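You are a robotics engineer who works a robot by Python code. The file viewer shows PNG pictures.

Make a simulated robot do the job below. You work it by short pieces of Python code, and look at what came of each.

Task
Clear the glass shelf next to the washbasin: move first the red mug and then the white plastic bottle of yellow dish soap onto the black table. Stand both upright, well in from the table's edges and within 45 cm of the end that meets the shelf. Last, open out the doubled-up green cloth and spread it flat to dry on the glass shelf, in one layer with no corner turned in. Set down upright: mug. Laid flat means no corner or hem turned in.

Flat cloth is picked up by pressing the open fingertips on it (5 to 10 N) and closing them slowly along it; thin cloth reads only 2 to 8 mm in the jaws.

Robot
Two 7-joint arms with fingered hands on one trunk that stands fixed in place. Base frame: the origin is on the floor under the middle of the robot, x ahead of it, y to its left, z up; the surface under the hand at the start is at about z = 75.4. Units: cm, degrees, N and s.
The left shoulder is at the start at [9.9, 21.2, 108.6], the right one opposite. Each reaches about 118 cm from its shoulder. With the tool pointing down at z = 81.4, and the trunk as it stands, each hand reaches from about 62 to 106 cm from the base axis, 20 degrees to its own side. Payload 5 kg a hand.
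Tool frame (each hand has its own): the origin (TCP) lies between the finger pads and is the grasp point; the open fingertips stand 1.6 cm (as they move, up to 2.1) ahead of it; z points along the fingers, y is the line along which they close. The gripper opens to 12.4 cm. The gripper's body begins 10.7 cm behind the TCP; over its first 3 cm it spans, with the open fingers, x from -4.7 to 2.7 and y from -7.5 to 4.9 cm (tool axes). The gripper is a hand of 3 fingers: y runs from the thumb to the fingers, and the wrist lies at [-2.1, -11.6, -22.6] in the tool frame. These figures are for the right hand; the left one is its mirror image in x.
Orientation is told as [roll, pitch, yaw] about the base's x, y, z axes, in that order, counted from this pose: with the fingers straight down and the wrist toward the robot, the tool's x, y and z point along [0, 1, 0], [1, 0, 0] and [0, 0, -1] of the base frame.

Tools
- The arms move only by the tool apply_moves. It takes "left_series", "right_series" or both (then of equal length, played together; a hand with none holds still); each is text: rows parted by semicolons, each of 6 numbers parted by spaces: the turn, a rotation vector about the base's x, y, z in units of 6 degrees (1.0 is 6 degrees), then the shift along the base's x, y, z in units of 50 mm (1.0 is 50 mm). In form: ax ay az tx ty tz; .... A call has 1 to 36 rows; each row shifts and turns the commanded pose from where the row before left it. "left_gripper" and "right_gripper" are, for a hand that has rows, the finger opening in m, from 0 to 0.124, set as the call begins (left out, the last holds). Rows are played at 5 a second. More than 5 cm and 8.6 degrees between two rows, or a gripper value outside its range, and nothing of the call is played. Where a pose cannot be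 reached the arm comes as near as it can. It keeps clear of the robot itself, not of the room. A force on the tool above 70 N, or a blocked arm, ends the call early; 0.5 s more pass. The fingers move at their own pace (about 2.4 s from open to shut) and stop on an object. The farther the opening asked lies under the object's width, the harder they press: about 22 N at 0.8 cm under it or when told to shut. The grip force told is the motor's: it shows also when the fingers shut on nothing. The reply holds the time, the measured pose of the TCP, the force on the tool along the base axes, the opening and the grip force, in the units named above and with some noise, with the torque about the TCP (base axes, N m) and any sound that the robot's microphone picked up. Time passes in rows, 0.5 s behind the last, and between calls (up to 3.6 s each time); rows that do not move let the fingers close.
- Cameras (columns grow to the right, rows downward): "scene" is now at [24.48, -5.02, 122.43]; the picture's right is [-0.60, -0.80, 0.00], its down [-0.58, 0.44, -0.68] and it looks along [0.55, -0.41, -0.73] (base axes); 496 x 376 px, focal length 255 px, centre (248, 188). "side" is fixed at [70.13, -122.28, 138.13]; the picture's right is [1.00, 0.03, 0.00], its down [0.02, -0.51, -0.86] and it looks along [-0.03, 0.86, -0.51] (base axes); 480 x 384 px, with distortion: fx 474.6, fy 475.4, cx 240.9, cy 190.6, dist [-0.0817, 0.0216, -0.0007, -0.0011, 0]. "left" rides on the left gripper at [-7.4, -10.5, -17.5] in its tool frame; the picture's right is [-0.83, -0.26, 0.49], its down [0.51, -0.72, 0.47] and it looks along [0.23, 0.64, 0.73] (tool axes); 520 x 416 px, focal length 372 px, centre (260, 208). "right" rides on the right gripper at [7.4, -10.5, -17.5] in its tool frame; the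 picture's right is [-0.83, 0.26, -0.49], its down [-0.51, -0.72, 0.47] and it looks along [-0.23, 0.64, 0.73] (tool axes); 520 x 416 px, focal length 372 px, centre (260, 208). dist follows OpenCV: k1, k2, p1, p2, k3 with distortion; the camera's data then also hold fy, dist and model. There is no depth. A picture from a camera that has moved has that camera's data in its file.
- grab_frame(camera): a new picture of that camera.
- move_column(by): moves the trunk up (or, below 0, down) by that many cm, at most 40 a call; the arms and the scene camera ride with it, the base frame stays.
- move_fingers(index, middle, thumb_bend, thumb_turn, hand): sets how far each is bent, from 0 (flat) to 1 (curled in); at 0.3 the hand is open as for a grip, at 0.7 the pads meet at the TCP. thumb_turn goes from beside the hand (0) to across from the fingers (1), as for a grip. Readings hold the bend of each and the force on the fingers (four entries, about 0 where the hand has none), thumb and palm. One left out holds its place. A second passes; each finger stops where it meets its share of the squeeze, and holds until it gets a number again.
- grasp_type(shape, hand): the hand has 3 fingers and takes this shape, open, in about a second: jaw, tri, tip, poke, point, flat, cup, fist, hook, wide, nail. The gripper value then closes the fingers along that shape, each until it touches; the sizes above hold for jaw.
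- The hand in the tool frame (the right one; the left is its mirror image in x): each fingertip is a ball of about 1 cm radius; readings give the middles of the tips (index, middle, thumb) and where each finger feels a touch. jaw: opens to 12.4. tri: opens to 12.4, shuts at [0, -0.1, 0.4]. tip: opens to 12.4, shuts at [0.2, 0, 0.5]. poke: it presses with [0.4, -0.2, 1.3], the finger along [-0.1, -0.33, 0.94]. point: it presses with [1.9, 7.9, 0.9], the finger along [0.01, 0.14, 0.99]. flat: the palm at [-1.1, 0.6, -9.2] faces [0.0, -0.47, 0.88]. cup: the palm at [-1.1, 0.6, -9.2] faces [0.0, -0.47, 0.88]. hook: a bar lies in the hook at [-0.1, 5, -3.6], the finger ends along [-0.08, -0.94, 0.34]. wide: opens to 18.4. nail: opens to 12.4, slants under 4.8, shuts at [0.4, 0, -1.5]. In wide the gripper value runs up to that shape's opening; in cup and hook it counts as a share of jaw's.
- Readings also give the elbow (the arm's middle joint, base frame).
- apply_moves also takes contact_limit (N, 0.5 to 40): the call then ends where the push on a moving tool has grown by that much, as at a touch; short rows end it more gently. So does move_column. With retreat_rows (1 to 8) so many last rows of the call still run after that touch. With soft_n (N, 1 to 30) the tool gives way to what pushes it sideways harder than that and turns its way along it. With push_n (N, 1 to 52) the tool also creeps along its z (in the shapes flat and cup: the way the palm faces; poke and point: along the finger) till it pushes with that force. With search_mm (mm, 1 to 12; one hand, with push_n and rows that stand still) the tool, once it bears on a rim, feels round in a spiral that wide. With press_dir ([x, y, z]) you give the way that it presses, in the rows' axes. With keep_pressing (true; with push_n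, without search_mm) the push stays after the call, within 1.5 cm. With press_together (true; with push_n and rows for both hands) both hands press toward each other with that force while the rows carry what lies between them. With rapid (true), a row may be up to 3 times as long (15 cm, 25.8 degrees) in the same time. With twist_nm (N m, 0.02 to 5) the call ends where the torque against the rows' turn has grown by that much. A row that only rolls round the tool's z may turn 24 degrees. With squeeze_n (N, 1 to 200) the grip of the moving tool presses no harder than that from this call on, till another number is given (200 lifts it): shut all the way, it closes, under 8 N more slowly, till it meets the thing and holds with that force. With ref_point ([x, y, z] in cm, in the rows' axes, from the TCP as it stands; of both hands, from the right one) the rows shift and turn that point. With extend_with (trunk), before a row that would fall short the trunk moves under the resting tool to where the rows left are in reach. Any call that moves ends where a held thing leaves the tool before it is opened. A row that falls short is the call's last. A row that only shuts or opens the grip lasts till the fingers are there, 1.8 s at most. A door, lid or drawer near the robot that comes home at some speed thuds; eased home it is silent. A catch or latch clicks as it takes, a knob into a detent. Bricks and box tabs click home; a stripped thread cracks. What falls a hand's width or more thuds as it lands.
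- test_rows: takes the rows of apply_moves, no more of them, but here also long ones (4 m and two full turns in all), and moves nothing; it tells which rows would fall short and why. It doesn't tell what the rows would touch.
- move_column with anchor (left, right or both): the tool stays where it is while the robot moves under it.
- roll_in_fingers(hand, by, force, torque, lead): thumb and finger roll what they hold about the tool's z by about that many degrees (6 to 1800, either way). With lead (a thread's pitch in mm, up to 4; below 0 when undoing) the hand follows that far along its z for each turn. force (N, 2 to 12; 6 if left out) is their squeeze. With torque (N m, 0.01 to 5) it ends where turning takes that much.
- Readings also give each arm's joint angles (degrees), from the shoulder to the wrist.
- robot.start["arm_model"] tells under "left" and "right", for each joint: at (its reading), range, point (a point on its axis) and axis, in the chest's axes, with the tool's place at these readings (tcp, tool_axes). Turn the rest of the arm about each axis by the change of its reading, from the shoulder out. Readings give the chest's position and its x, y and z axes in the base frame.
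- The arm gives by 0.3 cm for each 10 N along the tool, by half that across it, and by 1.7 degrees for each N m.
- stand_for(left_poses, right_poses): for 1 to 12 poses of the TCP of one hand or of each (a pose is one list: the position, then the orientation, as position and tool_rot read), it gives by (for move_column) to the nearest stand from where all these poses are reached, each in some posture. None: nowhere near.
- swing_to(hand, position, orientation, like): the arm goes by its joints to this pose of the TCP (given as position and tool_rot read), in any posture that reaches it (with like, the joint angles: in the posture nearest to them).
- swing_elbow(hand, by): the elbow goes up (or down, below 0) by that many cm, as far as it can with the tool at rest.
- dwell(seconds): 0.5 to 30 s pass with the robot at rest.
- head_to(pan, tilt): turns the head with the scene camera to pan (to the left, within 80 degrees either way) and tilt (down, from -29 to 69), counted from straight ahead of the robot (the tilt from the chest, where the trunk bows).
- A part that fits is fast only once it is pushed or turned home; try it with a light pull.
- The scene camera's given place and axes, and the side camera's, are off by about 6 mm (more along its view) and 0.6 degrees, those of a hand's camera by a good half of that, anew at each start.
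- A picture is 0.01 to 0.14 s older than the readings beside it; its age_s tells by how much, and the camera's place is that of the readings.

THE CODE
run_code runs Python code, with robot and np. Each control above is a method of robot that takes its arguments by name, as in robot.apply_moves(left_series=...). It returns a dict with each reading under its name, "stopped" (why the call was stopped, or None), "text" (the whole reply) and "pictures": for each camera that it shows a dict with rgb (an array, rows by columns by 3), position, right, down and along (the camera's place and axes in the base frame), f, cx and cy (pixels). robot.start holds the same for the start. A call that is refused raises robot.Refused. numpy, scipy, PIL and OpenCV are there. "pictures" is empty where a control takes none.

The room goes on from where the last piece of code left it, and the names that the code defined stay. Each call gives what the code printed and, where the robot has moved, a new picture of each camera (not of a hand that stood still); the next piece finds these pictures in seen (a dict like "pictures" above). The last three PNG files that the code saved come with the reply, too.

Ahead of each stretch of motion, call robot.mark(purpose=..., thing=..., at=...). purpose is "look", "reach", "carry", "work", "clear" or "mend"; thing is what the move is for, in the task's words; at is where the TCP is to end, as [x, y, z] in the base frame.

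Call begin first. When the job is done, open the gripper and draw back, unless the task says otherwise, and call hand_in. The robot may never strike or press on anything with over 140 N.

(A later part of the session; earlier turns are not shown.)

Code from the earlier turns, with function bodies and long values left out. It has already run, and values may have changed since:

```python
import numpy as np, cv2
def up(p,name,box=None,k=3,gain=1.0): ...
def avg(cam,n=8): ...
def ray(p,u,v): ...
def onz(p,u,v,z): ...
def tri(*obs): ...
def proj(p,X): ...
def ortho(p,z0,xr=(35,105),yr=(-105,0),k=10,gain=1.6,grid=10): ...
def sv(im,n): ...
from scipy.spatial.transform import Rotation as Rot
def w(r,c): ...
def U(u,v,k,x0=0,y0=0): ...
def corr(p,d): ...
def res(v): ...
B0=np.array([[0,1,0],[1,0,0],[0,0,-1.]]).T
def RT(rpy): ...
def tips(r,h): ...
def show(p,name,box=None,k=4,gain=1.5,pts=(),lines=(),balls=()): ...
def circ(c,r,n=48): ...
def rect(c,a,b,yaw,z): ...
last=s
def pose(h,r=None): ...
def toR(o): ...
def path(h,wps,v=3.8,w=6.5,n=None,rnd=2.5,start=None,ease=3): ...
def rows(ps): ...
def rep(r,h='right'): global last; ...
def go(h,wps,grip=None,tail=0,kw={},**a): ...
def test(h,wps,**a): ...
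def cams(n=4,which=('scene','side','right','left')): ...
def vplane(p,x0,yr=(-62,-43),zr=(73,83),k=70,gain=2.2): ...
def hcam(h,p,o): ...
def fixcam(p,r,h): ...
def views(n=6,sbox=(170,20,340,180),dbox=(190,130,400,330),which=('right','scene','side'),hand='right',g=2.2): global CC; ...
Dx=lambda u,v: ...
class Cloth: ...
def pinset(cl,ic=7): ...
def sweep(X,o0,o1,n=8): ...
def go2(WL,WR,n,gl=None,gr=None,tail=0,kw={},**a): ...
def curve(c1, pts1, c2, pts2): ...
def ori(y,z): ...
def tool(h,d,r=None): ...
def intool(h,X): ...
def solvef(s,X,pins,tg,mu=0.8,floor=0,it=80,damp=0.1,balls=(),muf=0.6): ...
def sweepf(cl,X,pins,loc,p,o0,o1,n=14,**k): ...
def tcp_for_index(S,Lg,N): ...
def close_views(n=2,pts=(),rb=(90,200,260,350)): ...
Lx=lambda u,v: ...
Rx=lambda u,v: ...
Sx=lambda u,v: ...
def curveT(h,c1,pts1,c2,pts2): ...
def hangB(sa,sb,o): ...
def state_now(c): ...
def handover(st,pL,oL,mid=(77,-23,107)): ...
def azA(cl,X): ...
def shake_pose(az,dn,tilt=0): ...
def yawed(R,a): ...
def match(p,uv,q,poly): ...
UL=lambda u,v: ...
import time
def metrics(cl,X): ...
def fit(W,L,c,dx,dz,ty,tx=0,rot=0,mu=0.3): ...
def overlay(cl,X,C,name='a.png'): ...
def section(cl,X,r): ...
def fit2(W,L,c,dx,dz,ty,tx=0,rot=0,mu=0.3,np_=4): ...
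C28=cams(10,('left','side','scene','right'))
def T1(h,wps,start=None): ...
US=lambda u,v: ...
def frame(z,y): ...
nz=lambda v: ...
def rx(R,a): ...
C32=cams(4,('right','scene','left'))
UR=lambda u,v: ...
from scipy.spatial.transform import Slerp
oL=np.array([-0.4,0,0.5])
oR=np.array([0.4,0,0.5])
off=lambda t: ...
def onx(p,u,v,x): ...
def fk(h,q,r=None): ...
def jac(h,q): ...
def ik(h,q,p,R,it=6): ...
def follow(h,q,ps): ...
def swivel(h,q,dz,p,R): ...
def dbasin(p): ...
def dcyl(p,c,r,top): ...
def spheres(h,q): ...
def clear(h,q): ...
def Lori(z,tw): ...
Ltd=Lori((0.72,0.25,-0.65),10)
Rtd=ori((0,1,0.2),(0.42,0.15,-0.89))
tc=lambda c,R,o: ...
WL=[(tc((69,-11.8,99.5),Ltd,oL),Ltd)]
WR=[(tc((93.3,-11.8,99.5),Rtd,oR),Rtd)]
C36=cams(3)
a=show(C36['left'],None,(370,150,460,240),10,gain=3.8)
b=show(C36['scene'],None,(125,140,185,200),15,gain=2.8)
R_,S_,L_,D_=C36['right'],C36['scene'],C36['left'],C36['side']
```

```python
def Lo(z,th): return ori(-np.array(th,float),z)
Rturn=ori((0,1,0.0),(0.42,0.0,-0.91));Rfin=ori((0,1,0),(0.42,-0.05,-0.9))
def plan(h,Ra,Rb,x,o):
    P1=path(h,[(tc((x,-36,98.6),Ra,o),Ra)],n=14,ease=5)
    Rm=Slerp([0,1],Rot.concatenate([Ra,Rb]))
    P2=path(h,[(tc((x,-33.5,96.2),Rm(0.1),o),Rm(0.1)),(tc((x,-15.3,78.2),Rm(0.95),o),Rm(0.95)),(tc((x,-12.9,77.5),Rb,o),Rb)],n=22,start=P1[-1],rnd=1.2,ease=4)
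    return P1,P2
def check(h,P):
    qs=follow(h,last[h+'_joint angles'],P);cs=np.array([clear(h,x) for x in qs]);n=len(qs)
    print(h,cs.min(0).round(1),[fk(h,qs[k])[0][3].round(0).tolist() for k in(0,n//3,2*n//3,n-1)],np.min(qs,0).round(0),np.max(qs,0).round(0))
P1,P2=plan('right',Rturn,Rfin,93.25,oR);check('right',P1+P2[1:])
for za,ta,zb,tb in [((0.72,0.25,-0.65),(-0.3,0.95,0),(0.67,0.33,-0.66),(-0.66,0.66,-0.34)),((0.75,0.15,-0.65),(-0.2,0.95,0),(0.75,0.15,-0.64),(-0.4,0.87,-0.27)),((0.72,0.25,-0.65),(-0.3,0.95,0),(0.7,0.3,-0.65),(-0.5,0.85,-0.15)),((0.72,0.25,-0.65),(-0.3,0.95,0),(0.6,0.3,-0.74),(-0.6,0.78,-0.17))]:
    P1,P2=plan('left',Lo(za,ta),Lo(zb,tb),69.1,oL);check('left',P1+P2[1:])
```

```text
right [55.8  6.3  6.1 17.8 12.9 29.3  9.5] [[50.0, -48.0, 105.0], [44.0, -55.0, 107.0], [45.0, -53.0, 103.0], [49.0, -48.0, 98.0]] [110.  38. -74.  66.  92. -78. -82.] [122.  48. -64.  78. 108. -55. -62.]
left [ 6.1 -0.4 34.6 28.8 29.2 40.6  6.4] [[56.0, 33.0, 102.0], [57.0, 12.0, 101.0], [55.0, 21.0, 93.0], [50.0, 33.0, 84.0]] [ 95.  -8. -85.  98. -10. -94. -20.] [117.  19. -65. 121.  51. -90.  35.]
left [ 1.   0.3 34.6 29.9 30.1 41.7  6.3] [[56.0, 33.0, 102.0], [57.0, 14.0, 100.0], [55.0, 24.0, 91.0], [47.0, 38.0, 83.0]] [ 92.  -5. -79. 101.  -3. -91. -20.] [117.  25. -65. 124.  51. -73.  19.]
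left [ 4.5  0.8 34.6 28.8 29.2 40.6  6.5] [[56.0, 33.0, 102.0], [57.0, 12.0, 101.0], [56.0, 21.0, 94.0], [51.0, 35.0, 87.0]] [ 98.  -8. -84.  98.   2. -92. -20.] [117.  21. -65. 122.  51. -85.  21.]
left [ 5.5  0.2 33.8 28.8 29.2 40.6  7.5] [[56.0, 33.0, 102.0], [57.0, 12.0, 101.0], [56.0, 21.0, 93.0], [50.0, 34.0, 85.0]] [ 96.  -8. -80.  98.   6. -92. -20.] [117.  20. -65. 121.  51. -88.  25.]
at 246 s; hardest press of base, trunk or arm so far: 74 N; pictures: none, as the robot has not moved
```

```python
t0=time.time()
Lflat=ori((0,0,1),(1,0,0));print(np.round((Lflat.as_matrix()@B0).T,2))
def Lfin(a,phi,rho):
    a=np.radians(a);ax=np.cross([0,0,-1],[np.cos(a),np.sin(a),0]);R=Rot.from_rotvec(ax*np.radians(phi))*Lflat
    return Rot.from_rotvec((R.as_matrix()@B0)[:,1]*np.radians(rho))*R
Lturn=Lo((0.72,0.25,-0.65),(-0.3,0.95,0))
res=[]
for a in (135,155,175):
  for phi in (60,75):
    for rho in (0,15,30):
        Rb=Lfin(a,phi,rho);P1,P2=plan('left',Lturn,Rb,69.1,oL);P=(P1+P2[1:])[::2]
        qs=follow('left',last['left_joint angles'],P);cs=np.array([clear('left',x) for x in qs]);pts,Rt=fk('left',qs[-1])
        print(a,phi,rho,cs.min(0)[[0,1,6]].round(1),'elbow',pts[3].round(0),'wrist',pts[5].round(0),'z',Rt[:,2].round(2),qs[-1].round(0))
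print(time.time()-t0)
```

```text
[[0. 1. 0.]
 [0. 0. 1.]
 [1. 0. 0.]]
135 60 0 [ 5.3 -0.4  7.1] elbow [48. 34. 82.] wrist [ 45. -10.  87.] z [ 0.75  0.25 -0.61] [ 92.  20. -86. 122. -21. -90.  42.]
135 60 15 [ 6.1 -0.7 19.4] elbow [51. 30. 85.] wrist [ 44. -14.  84.] z [ 0.79  0.44 -0.43] [  97.   14.  -96.  116.  -29. -102.   41.]
135 60 30 [ 6.1 -0.8 18.6] elbow [53. 24. 87.] wrist [ 44. -18.  79.] z [ 0.77  0.59 -0.22] [ 102.    8. -105.  109.  -34. -113.   39.]
135 75 0 [ 6.1 -0.2  6.7] elbow [51. 32. 85.] wrist [ 48. -12.  92.] z [ 0.63  0.37 -0.68] [ 97.  17. -84. 120.  -4. -95.  33.]
135 75 15 [ 6.1 -0.1  4.4] elbow [53. 28. 88.] wrist [ 45. -16.  88.] z [ 0.7   0.52 -0.48] [ 101.   12.  -94.  116.  -13. -104.   32.]
135 75 30 [ 6.1  0.8 15.8] elbow [54. 24. 90.] wrist [ 44. -19.  83.] z [ 0.73  0.64 -0.25] [ 105.    7. -104.  110.  -20. -112.   30.]
155 60 0 [ 6.1 -1.2  7.3] elbow [47. 32. 80.] wrist [ 47. -11.  91.] z [ 0.59  0.19 -0.78] [ 88.  17. -78. 121. -14. -96.  51.]
155 60 15 [ 6.1 -1.4  6.1] elbow [50. 27. 83.] wrist [ 46. -16.  88.] z [ 0.62  0.42 -0.66] [  94.   12.  -87.  115.  -20. -108.   49.]
155 60 30 [ 6.1 -1.7  4.2] elbow [52. 23. 86.] wrist [ 46. -21.  85.] z [ 0.61  0.62 -0.5 ] [  99.    6.  -95.  108.  -23. -119.   46.]
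155 75 0 [ 6.1 -1.3  8.8] elbow [49. 30. 82.] wrist [ 51. -13.  96.] z [ 0.39  0.28 -0.88] [  91.   14.  -73.  117.    3. -102.   44.]
155 75 15 [ 6.1 -1.4  7.4] elbow [52. 26. 85.] wrist [ 49. -18.  93.] z [ 0.45  0.5  -0.74] [  97.   10.  -82.  113.   -4. -111.   42.]
155 75 30 [ 6.1 -1.   5.3] elbow [53. 22. 88.] wrist [ 48. -22.  89.] z [ 0.48  0.68 -0.55] [ 101.    5.  -91.  107.   -8. -119.   39.]
175 60 0 [ 6.1 -1.6  7.9] elbow [45. 31. 76.] wrist [ 48. -11.  92.] z [ 0.5   0.04 -0.86] [ 82.  16. -70. 121. -15. -98.  63.]
175 60 15 [ 6.1 -1.8  7.6] elbow [48. 26. 80.] wrist [ 47. -17.  91.] z [ 0.5   0.3  -0.81] [  89.   10.  -78.  115.  -18. -112.   60.]
175 60 30 [ 6.1 -2.2  6.6] elbow [51. 22. 83.] wrist [ 48. -22.  89.] z [ 0.46  0.54 -0.71] [  95.    5.  -85.  107.  -19. -123.   56.]
175 75 0 [ 6.1 -1.9  9.4] elbow [46. 28. 77.] wrist [ 52. -11.  97.] z [ 0.26  0.06 -0.96] [  84.   13.  -63.  117.    2. -104.   58.]
175 75 15 [ 6.1 -2.   9. ] elbow [49. 25. 81.] wrist [ 52. -17.  96.] z [ 0.27  0.32 -0.91] [  90.    8.  -71.  112.   -2. -115.   55.]
175 75 30 [ 6.1 -2.2  7.9] elbow [52. 21. 84.] wrist [ 52. -23.  94.] z [ 0.26  0.55 -0.79] [  96.    4.  -79.  105.   -4. -124.   51.]
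6.738227605819702
at 246 s; hardest press of base, trunk or arm so far: 74 N; pictures: none, as the robot has not moved
```

```python
P1,_=plan('left',Lturn,Lturn,69.1,oL);qt=follow('left',last['left_joint angles'],P1[::2])[-1]
for dz in (10,16,22):
  q1=swivel('left',qt,dz,*P1[-1]);print('dz',dz,q1.round(0),fk('left',q1)[0][3].round(0))
  for a,phi,rho in ((135,75,0),(135,75,15),(155,65,15),(155,75,15),(155,65,30),(175,60,15),(175,60,30),(175,70,20)):
        Rb=Lfin(a,phi,rho);P1,P2=plan('left',Lturn,Rb,69.1,oL);P=P2[::2]
        qs=follow('left',q1,P);cs=np.array([clear('left',x) for x in qs]);pts,Rt=fk('left',qs[-1])
        print(a,phi,rho,cs.min(0)[[0,1,6]].round(1),'elbow',pts[3].round(0),'wrist',pts[5].round(0),qs[-1].round(0))
```

```text
dz 10 [130.  -5. -84.  98.  37. -82.  15.] [ 57.  13. 111.]
135 75 0 [8.  5.9 6.7] elbow [55. 31. 96.] wrist [ 48. -12.  92.] [112.  17. -98. 120.   5. -95.  49.]
135 75 15 [13.6  6.   4.4] elbow [57. 26. 98.] wrist [ 45. -16.  88.] [ 116.   10. -107.  116.   -0. -106.   48.]
155 65 15 [12.9  4.6  6.6] elbow [56. 27. 94.] wrist [ 47. -17.  90.] [ 110.   11.  -98.  115.    0. -111.   63.]
155 75 15 [13.6  6.   7.4] elbow [56. 26. 95.] wrist [ 49. -18.  93.] [ 111.   10.  -95.  113.   12. -110.   59.]
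155 65 30 [18.9  6.2  4.6] elbow [56. 21. 96.] wrist [ 46. -22.  86.] [ 113.    3. -106.  108.   -0. -121.   60.]
175 60 15 [12.2  1.1  7.6] elbow [54. 27. 90.] wrist [ 47. -17.  91.] [ 104.   12.  -91.  115.   -2. -114.   77.]
175 60 30 [18.1  2.9  6.6] elbow [55. 21. 92.] wrist [ 48. -22.  89.] [ 108.    5.  -97.  107.    0. -125.   73.]
175 70 20 [14.2  2.4  8.4] elbow [55. 25. 92.] wrist [ 50. -19.  94.] [ 106.    9.  -89.  111.   10. -117.   73.]
dz 16 [138.  -5. -90.  98.  43. -77.  22.] [ 57.  14. 117.]
135 75 0 [9.5 8.3 6.7] elbow [ 57.  30. 103.] wrist [ 48. -12.  92.] [ 121.   15. -107.  120.   11.  -94.   58.]
135 75 15 [16.1  8.2  4.4] elbow [ 58.  23. 104.] wrist [ 45. -16.  88.] [ 124.    7. -115.  116.    7. -106.   57.]
155 65 15 [14.4  7.4  6.6] elbow [ 57.  25. 100.] wrist [ 47. -17.  90.] [ 118.    9. -106.  115.    9. -110.   73.]
155 75 15 [14.7  9.   7.4] elbow [ 57.  25. 102.] wrist [ 49. -18.  93.] [ 120.    9. -103.  113.   20. -108.   68.]
155 65 30 [20.4  7.9  4.6] elbow [ 58.  19. 102.] wrist [ 46. -22.  86.] [ 120.    1. -112.  108.   11. -120.   70.]
175 60 15 [12.9  6.3  7.6] elbow [56. 27. 96.] wrist [ 47. -17.  91.] [ 112.   11.  -99.  115.    7. -114.   87.]
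175 60 30 [19.3  7.3  6.6] elbow [57. 20. 98.] wrist [ 48. -22.  89.] [ 116.    3. -104.  107.   12. -124.   83.]
175 70 20 [14.6  8.   8.4] elbow [57. 25. 98.] wrist [ 50. -19.  94.] [ 115.    9.  -97.  111.   20. -115.   83.]
dz 22 [146.  -5. -97.  98.  48. -71.  28.] [ 55.  13. 123.]
135 75 0 [11.9  9.7  6.7] elbow [ 58.  28. 109.] wrist [ 48. -12.  92.] [ 130.   12. -115.  120.   16.  -92.   67.]
135 75 15 [19.4 10.7  4.4] elbow [ 58.  20. 111.] wrist [ 45. -16.  88.] [ 132.    2. -122.  116.   15. -104.   67.]
155 65 15 [16.8 10.   6.6] elbow [ 58.  23. 107.] wrist [ 47. -17.  90.] [ 127.    6. -114.  115.   18. -108.   83.]
155 75 15 [16.8 10.9  7.4] elbow [ 58.  23. 109.] wrist [ 49. -18.  93.] [ 129.    6. -111.  113.   29. -104.   77.]
155 65 30 [21.6 10.2  4.6] elbow [ 58.  16. 108.] wrist [ 46. -22.  86.] [ 128.   -3. -119.  108.   21. -118.   80.]
175 60 15 [14.5  8.6  7.6] elbow [ 58.  25. 103.] wrist [ 47. -17.  91.] [ 121.    9. -107.  115.   17. -112.   97.]
175 60 30 [20.5  9.6  6.6] elbow [ 58.  18. 104.] wrist [ 48. -22.  89.] [ 124.    1. -111.  107.   24. -121.   94.]
175 70 20 [16.  10.   8.4] elbow [ 58.  23. 105.] wrist [ 50. -19.  94.] [ 124.    7. -105.  111.   30. -110.   92.]
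at 246 s; hardest press of base, trunk or arm so far: 74 N; pictures: none, as the robot has not moved
```

```python
Lb=Lfin(135,75,0)
PL1,_=plan('left',Lturn,Lb,69.05,oL);PR1,_=plan('right',Rturn,Rfin,93.3,oR)
r=robot.test_rows(left_series=rows(PL1),right_series=rows(PR1));print(r['text'][:60])
if r['text'].startswith('every'):
    robot.mark(purpose='carry',thing='green cloth',at=PR1[-1][0].round(1).tolist())
    r=robot.apply_moves(left_series=rows(PL1),right_series=rows(PR1));rep(r,'left');rep(r,'right')
    if not r['stopped']:
        rep(robot.swing_elbow(hand='left',by=17),'left')
    print(clear('left',last['left_joint angles']).round(1),clear('right',last['right_joint angles']).round(1),np.linalg.norm(tool('left',oL)-tool('right',oR)))
```

```text
every row is in reach
left fingertips at the last pose, as n
t 253.5 stopped None {'position': [68.92, -36.02, 99.14], 'tool_rot': [49.3, 1.1, -71.6], 'force': [0.2, 0.5, -0.1], 'torque': [0.02, 0.0, -0.02], 'grip_width': 0.0, 'finger_force': 11.8, 'finger forces': [0.1, 0.0, 0.0, 0.1, 0.1, 0.0], 'joint angles': [127.9, -5.4, -82.8, 97.9, 36.2, -83.2, 13.9], 'elbow': [57.34, 13.26, 110.35]}
t 253.5 stopped None {'position': [93.38, -35.94, 99.08], 'tool_rot': [-24.9, -0.1, 90.0], 'force': [0.6, -0.9, -0.4], 'torque': [0.02, 0.01, -0.03], 'grip_width': 0.03, 'finger_force': 12.4, 'finger forces': [0.0, 0.0, 0.1, 0.0, 0.0, 0.1], 'joint angles': [121.5, 48.3, -64.6, 65.4, 108.5, -77.2, -82.4], 'elbow': [44.26, -54.75, 107.27]}
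t 255.5 stopped None {'position': [68.94, -36.03, 99.1], 'tool_rot': [49.6, 0.9, -71.4], 'force': [0.2, 0.1, -0.2], 'torque': [-0.01, -0.01, 0.0], 'grip_width': 0.0, 'finger_force': 11.8, 'finger forces': [0.1, 0.0, 0.1, 0.1, 0.0, 0.0], 'joint angles': [150.9, -6.4, -102.0, 98.0, 51.2, -66.7, 32.2], 'elbow': [53.05, 12.41, 127.07]}
[22.7 33.5 34.9 28.9 29.3 40.7 27.7] [74.9 37.9  6.2 18.7 17.9 29.6 24. ] 24.295935855779046
at 256 s; hardest press of base, trunk or arm so far: 74 N; pictures: scene, right, left, side
```

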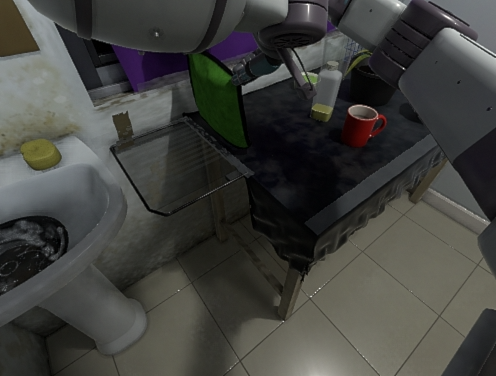

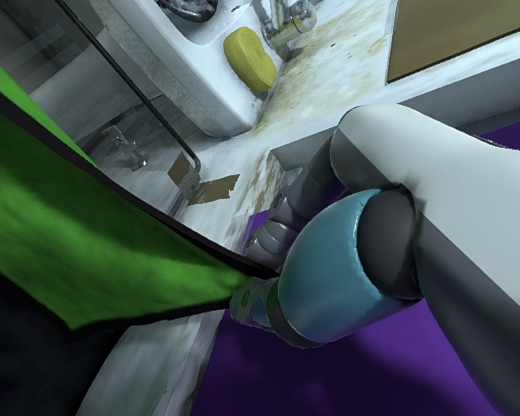

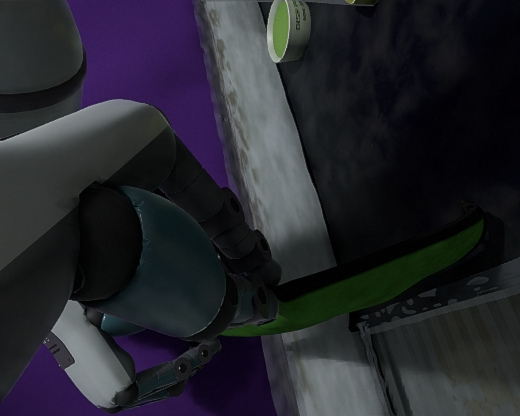

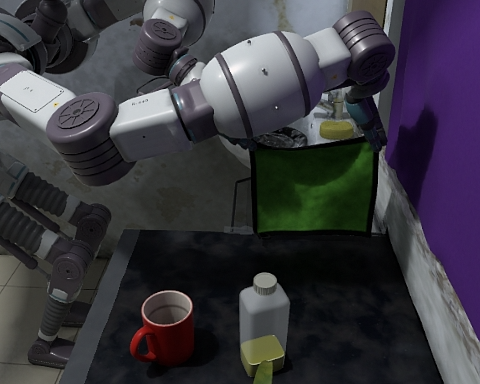

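```python
def lay(h,Rb,x,o):
    Ra=pose(h)[1];Rm=Slerp([0,1],Rot.concatenate([Ra,Rb]))
    return path(h,[(tc((x,-33.8,96.3),Rm(0.08),o),Rm(0.08)),(tc((x,-16.2,79.4),Rb,o),Rb)],n=21,rnd=1.0,ease=4)
PL=lay('left',Lb,69.1,oL);PR=lay('right',Rfin,93.25,oR)
check('left',PL);check('right',PR)
r=robot.test_rows(left_series=rows(PL),right_series=rows(PR));print(r['text'][:60])
if r['text'].startswith('every'):
    robot.mark(purpose='carry',thing='green cloth',at=PR[-1][0].round(1).tolist())
    r=robot.apply_moves(left_series=rows(PL),right_series=rows(PR));rep(r,'left');rep(r,'right')
    print(clear('left',last['left_joint angles']).round(1),clear('right',last['right_joint angles']).round(1),np.linalg.norm(tool('left',oL)-tool('right',oR)))
    C37=cams(2)
    sv(np.hstack([ortho(C37['side'],75.8,(60,102),(-42,-2),22,2.2),ortho(C37['scene'],75.8,(60,102),(-42,-2),22,2.4)]),'a.png')
    sv(np.hstack([show(C37[h],None,None,1.9,gain=2.6) for h in ('left','right')]),'b.png')
```

```text
left [16.9 13.3 34.4 28.8 29.1 40.5  8.6] [[53.0, 12.0, 127.0], [55.0, 16.0, 124.0], [57.0, 20.0, 119.0], [58.0, 23.0, 115.0]] [ 136.   -7. -117.   98.   23.  -90.   32.] [ 151.    5. -102.  117.   51.  -67.   72.]
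right [59.1 10.   6.1 17.8 13.1 29.3 11.3] [[44.0, -55.0, 107.0], [45.0, -54.0, 104.0], [46.0, -52.0, 101.0], [48.0, -49.0, 99.0]] [111.  40. -73.  65.  95. -78. -82.] [122.  48. -64.  78. 108. -57. -67.]
every row is in reach
left fingertips at the last pose, as n
t 265.2 stopped None {'position': [69.19, -16.17, 80.08], 'tool_rot': [44.8, -15.1, -44.9], 'force': [0.0, 0.1, -0.2], 'torque': [0.02, 0.02, -0.04], 'grip_width': 0.0, 'finger_force': 11.8, 'finger forces': [0.0, 0.1, 0.1, 0.1, 0.1, 0.1], 'joint angles': [122.5, 10.8, -105.3, 116.7, 14.1, -94.4, 58.0], 'elbow': [57.34, 26.64, 104.5]}
t 265.2 stopped None {'position': [93.33, -16.28, 79.84], 'tool_rot': [-25.3, 2.6, 89.3], 'force': [-0.6, -0.1, -0.5], 'torque': [0.0, 0.01, 0.01], 'grip_width': 0.03, 'finger_force': 12.3, 'finger forces': [0.0, 0.0, 0.0, 0.1, 0.0, 0.0], 'joint angles': [110.4, 40.1, -72.0, 78.1, 94.5, -56.8, -67.5], 'elbow': [47.82, -49.74, 98.79]}
[12.7 10.2 34.2 43.2 39.1 54.1  8.7] [59.   9.8  6.4 20.6 13.  29.8 11.1] 23.827275240774053
at 269 s; hardest press of base, trunk or arm so far: 74 N; pictures: scene, right, left, side, a.png, b.png
```

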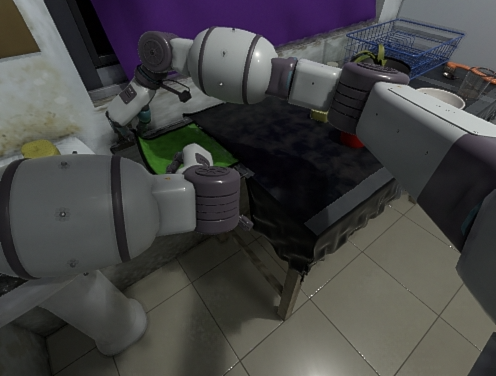

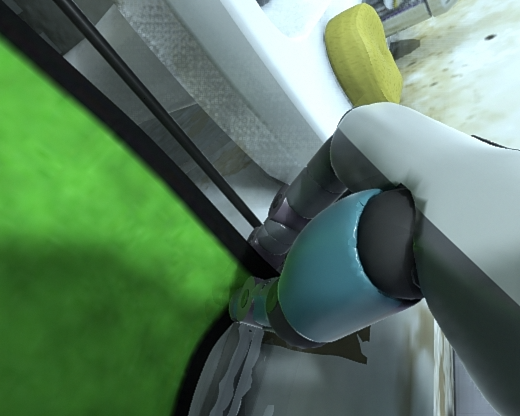

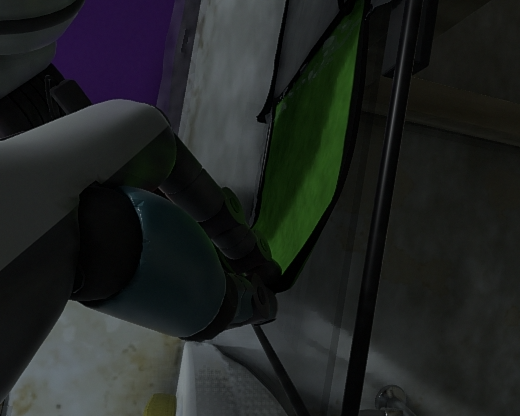

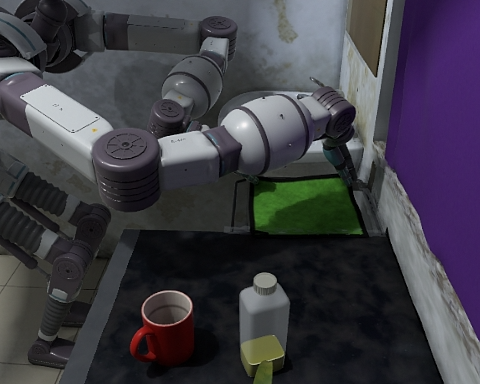

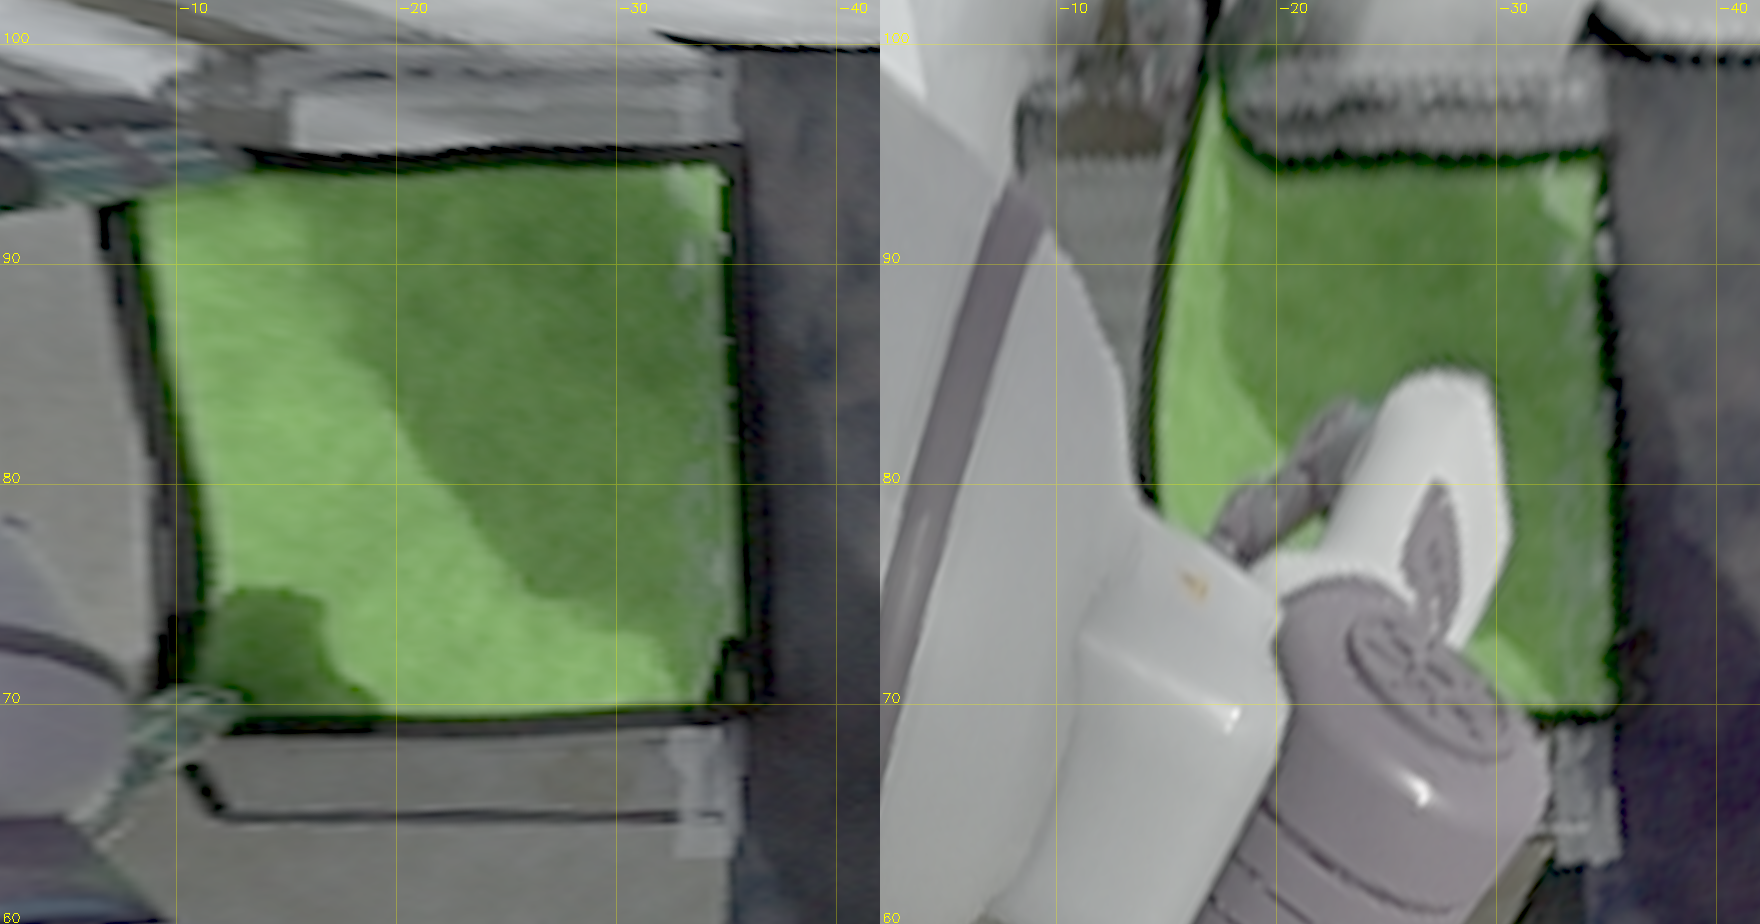

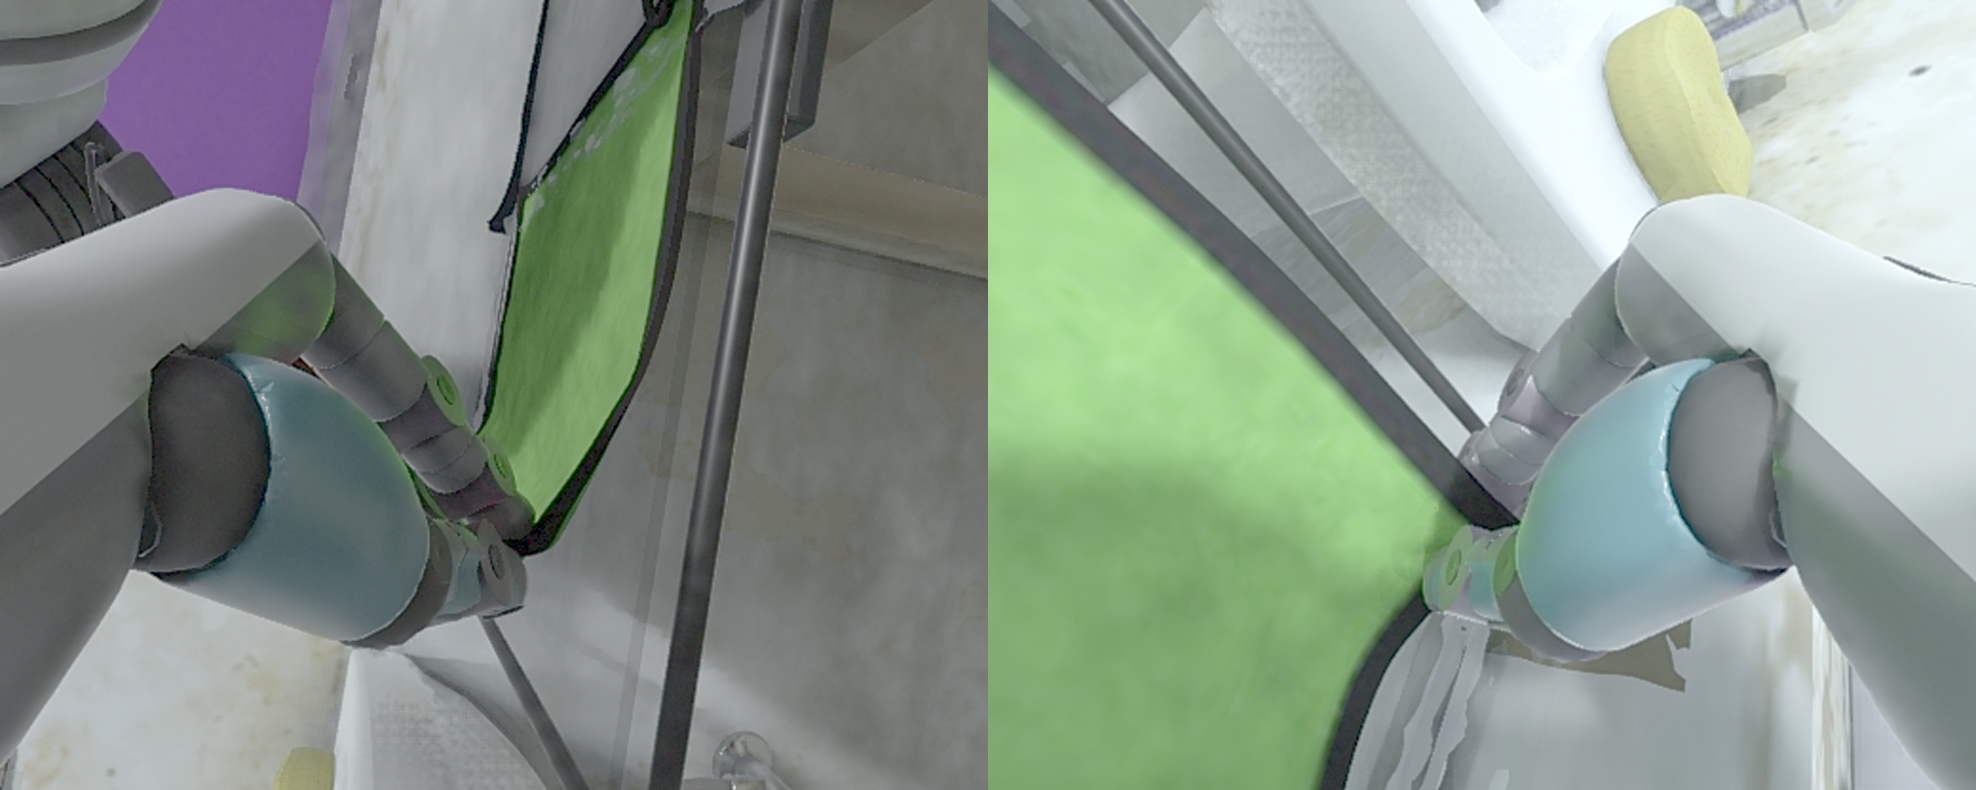

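```python
C38=cams(8)
def enh(im,s=25,a=3.0):
    f=im.astype(np.float32);b=cv2.GaussianBlur(f,(0,0),s);return np.clip(0.5*b+64+a*(f-b),0,255).astype(np.uint8)
ims=[enh(ortho(C38[k],75.5,(60,102),(-40,-2),22,g,grid=0)) for k,g in(('left',3.0),('right',2.0))]
def grid(im,xr,yr,k,st=2):
    im=im.copy()
    for x in range(int(xr[0]),int(xr[1])+1,st):
        r=int(round((xr[1]-x)*k));cv2.line(im,(0,r),(14,r),(255,255,0),1);cv2.putText(im,str(x),(16,r+4),0,0.45,(255,255,0),1)
    for y in range(int(yr[0]),int(yr[1])+1,st):
        c=int(round((yr[1]-y)*k));cv2.line(im,(c,0),(c,14),(255,255,0),1);cv2.putText(im,str(-y),(c-8,28),0,0.45,(255,255,0),1)
    return im
sv(np.hstack([grid(i,(60,102),(-40,-2),22) for i in ims]),'a.png')
ims=[enh(ortho(p,75.5,(60,102),(-40,-2),22,g,grid=0)) for p,g in((C36['left'],3.2),(C32['left'],3.0))]
sv(np.hstack([grid(i,(60,102),(-40,-2),22) for i in ims]),'b.png')
ims=[enh(ortho(p,75.5,(60,102),(-40,-2),22,g,grid=0)) for p,g in((C28['side'],2.2),(C28['scene'],2.4))]
sv(np.hstack([grid(i,(60,102),(-40,-2),22) for i in ims]),'c.png')
for p in (C38['left'],C38['right'],C36['left'],C32['left']): print(p['position'].round(1))
```

```text
[ 48.2 -20.2  84.4]
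[ 79.1 -25.9  93.3]
[ 50.6  -5.2 109.5]
[ 73.9  -4.7 127.8]
at 288 s; hardest press of base, trunk or arm so far: 74 N; pictures: a.png, b.png, c.png
```

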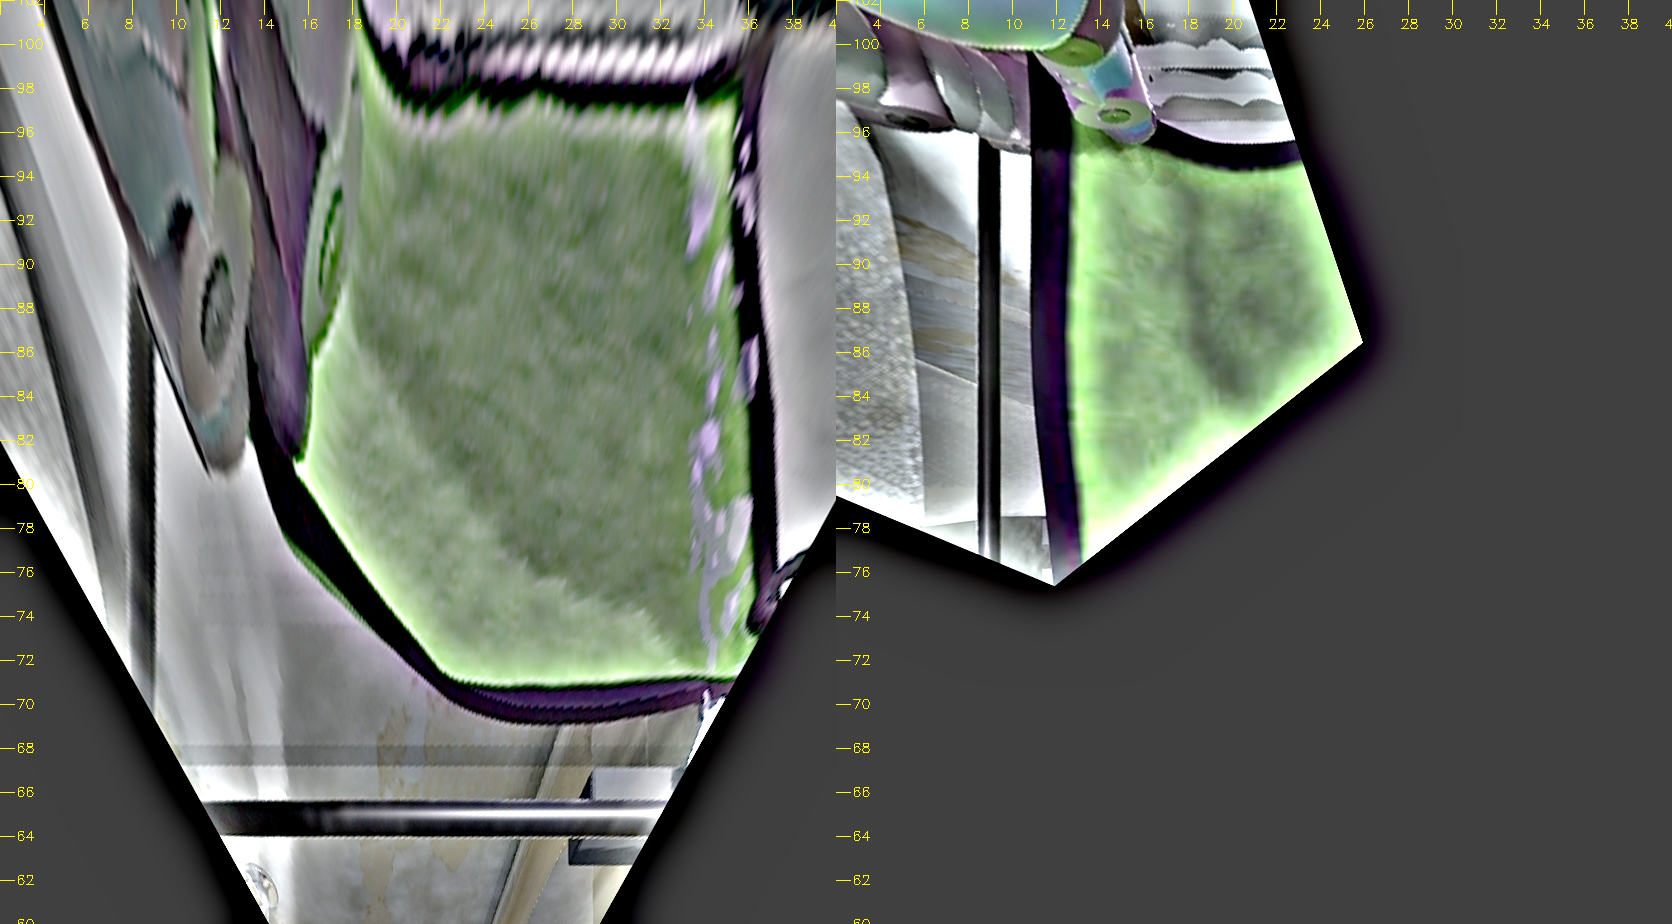

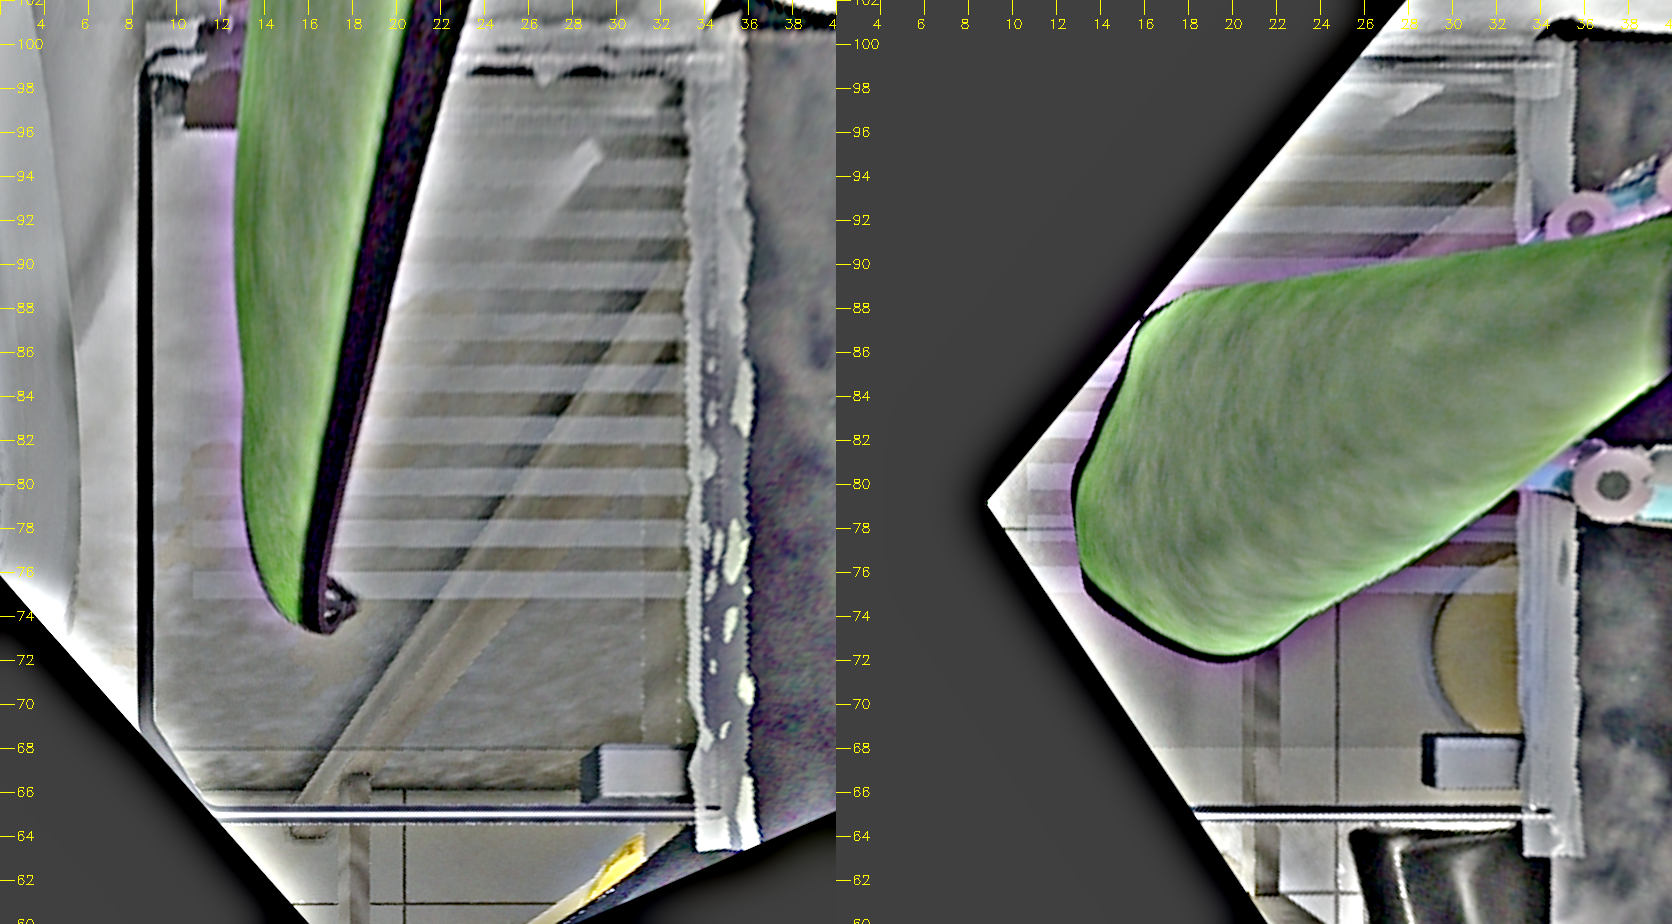

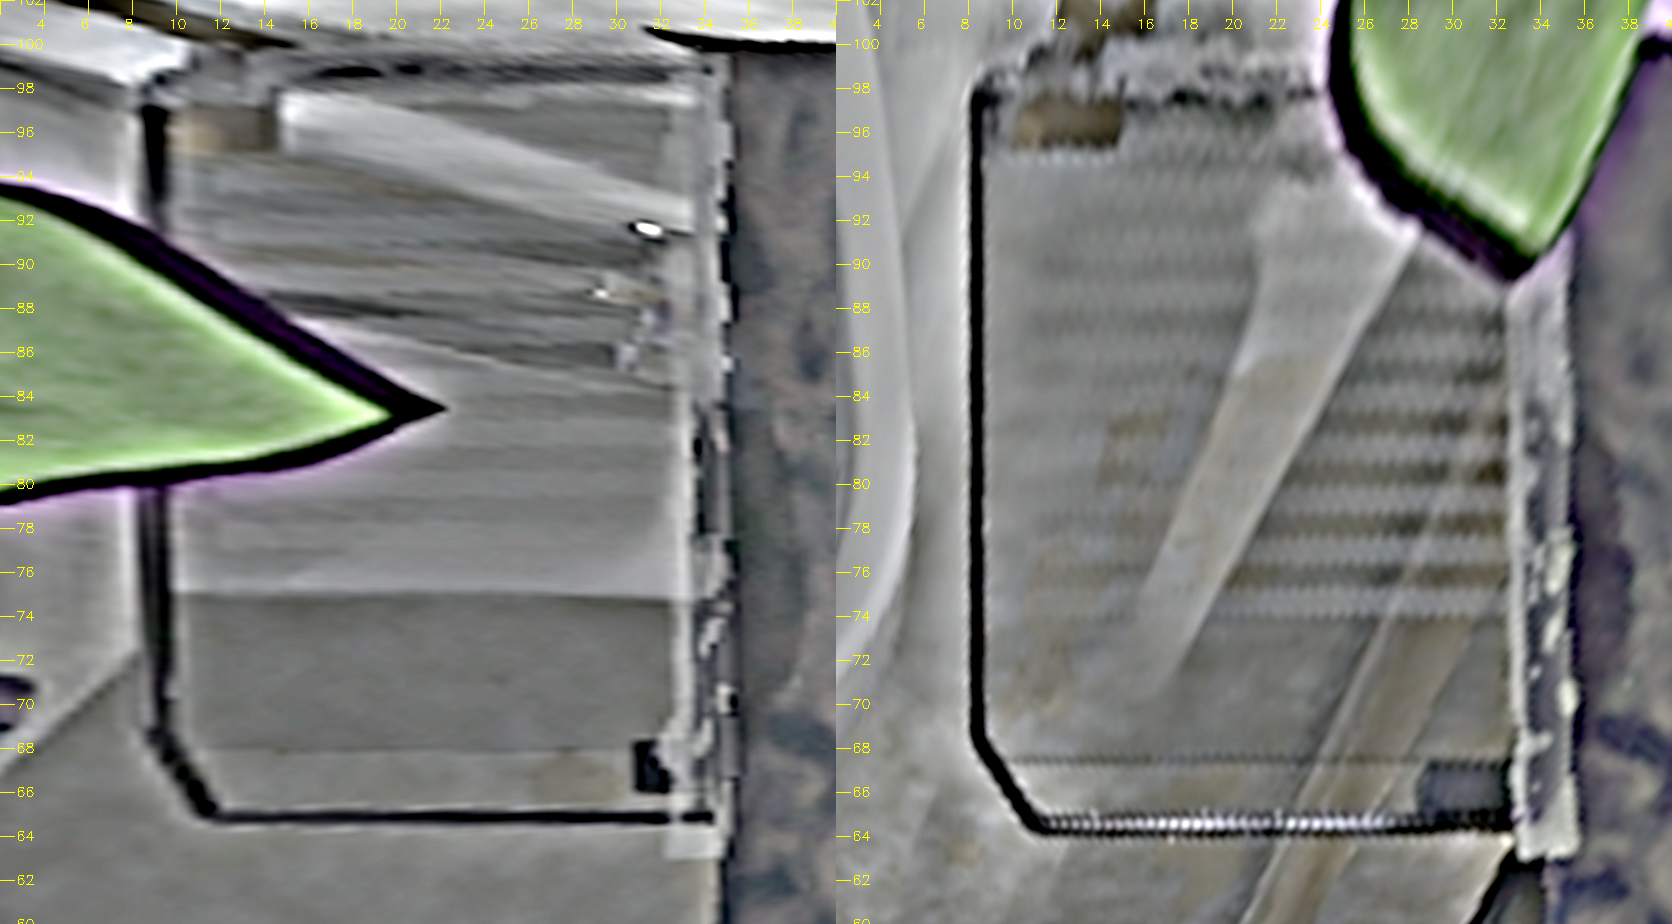

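```python
WL=[(tc((70.3,-11.9,77.6),Lb,oL),Lb)];WR=[(tc((94.6,-12.6,77.5),Rfin,oR),Rfin)]
check('left',path('left',WL,n=6));check('right',path('right',WR,n=6))
robot.mark(purpose='carry',thing='green cloth',at=WR[0][0].round(1).tolist())
go2(WL,WR,9,kw=dict(contact_limit=6),ease=2)
print(tips(last,'left').round(1),tips(last,'right').round(1),np.linalg.norm(tool('left',oL)-tool('right',oR)))
C39=cams(1)
sv(np.hstack([grid(ortho(C39[k],75.8,(60,102),(-40,-2),22,2.3,grid=0),(60,102),(-40,-2),22) for k in('side','scene')]),'a.png')
sv(np.hstack([show(C39[h],None,None,1.9,gain=2.6) for h in ('left','right')]),'b.png')
```

```text
left [ 8.5  8.5 33.2 43.2 39.1 54.1  6.8] [[57.0, 27.0, 104.0], [57.0, 28.0, 104.0], [57.0, 30.0, 104.0], [57.0, 31.0, 104.0]] [ 122.   11. -108.  117.   11.  -94.   58.] [ 123.   16. -105.  119.   14.  -92.   59.]
right [55.5  6.1  4.9 20.6 12.9 29.8  9.4] [[48.0, -49.0, 99.0], [48.0, -49.0, 99.0], [49.0, -47.0, 98.0], [49.0, -47.0, 98.0]] [110.  36. -73.  75.  93. -57. -68.] [110.  40. -72.  78.  95. -55. -66.]
t 291.3 stopped None {'position': [70.06, -11.76, 78.07], 'tool_rot': [44.8, -15.1, -44.9], 'force': [0.5, 0.3, 0.0], 'torque': [-0.03, -0.01, 0.01], 'grip_width': 0.0, 'finger_force': 11.5, 'finger forces': [0.1, 0.1, 0.0, 0.1, 0.0, 0.0], 'joint angles': [121.7, 16.1, -107.5, 119.1, 11.0, -91.7, 58.4], 'elbow': [56.59, 31.09, 103.64]}
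t 291.3 stopped None {'position': [94.67, -12.58, 78.24], 'tool_rot': [-25.0, 2.9, 88.2], 'force': [-0.7, 0.6, -0.4], 'torque': [-0.01, -0.03, 0.03], 'grip_width': 0.03, 'finger_force': 11.6, 'finger forces': [0.1, 0.0, 0.0, 0.0, 0.0, 0.1], 'joint angles': [110.1, 35.8, -72.8, 75.1, 91.6, -55.6, -64.9], 'elbow': [49.35, -46.4, 97.97]}
[[ 70.6 -12.7  77.2]
 [ 71.1 -10.9  78.9]
 [ 69.9 -11.   77.5]] [[ 94.3 -11.8  77.3]
 [ 96.2 -12.4  78.4]
 [ 94.7 -13.7  77.9]] 24.305059958652482
at 294 s; hardest press of base, trunk or arm so far: 74 N; pictures: scene, right, left, side, a.png, b.png
```

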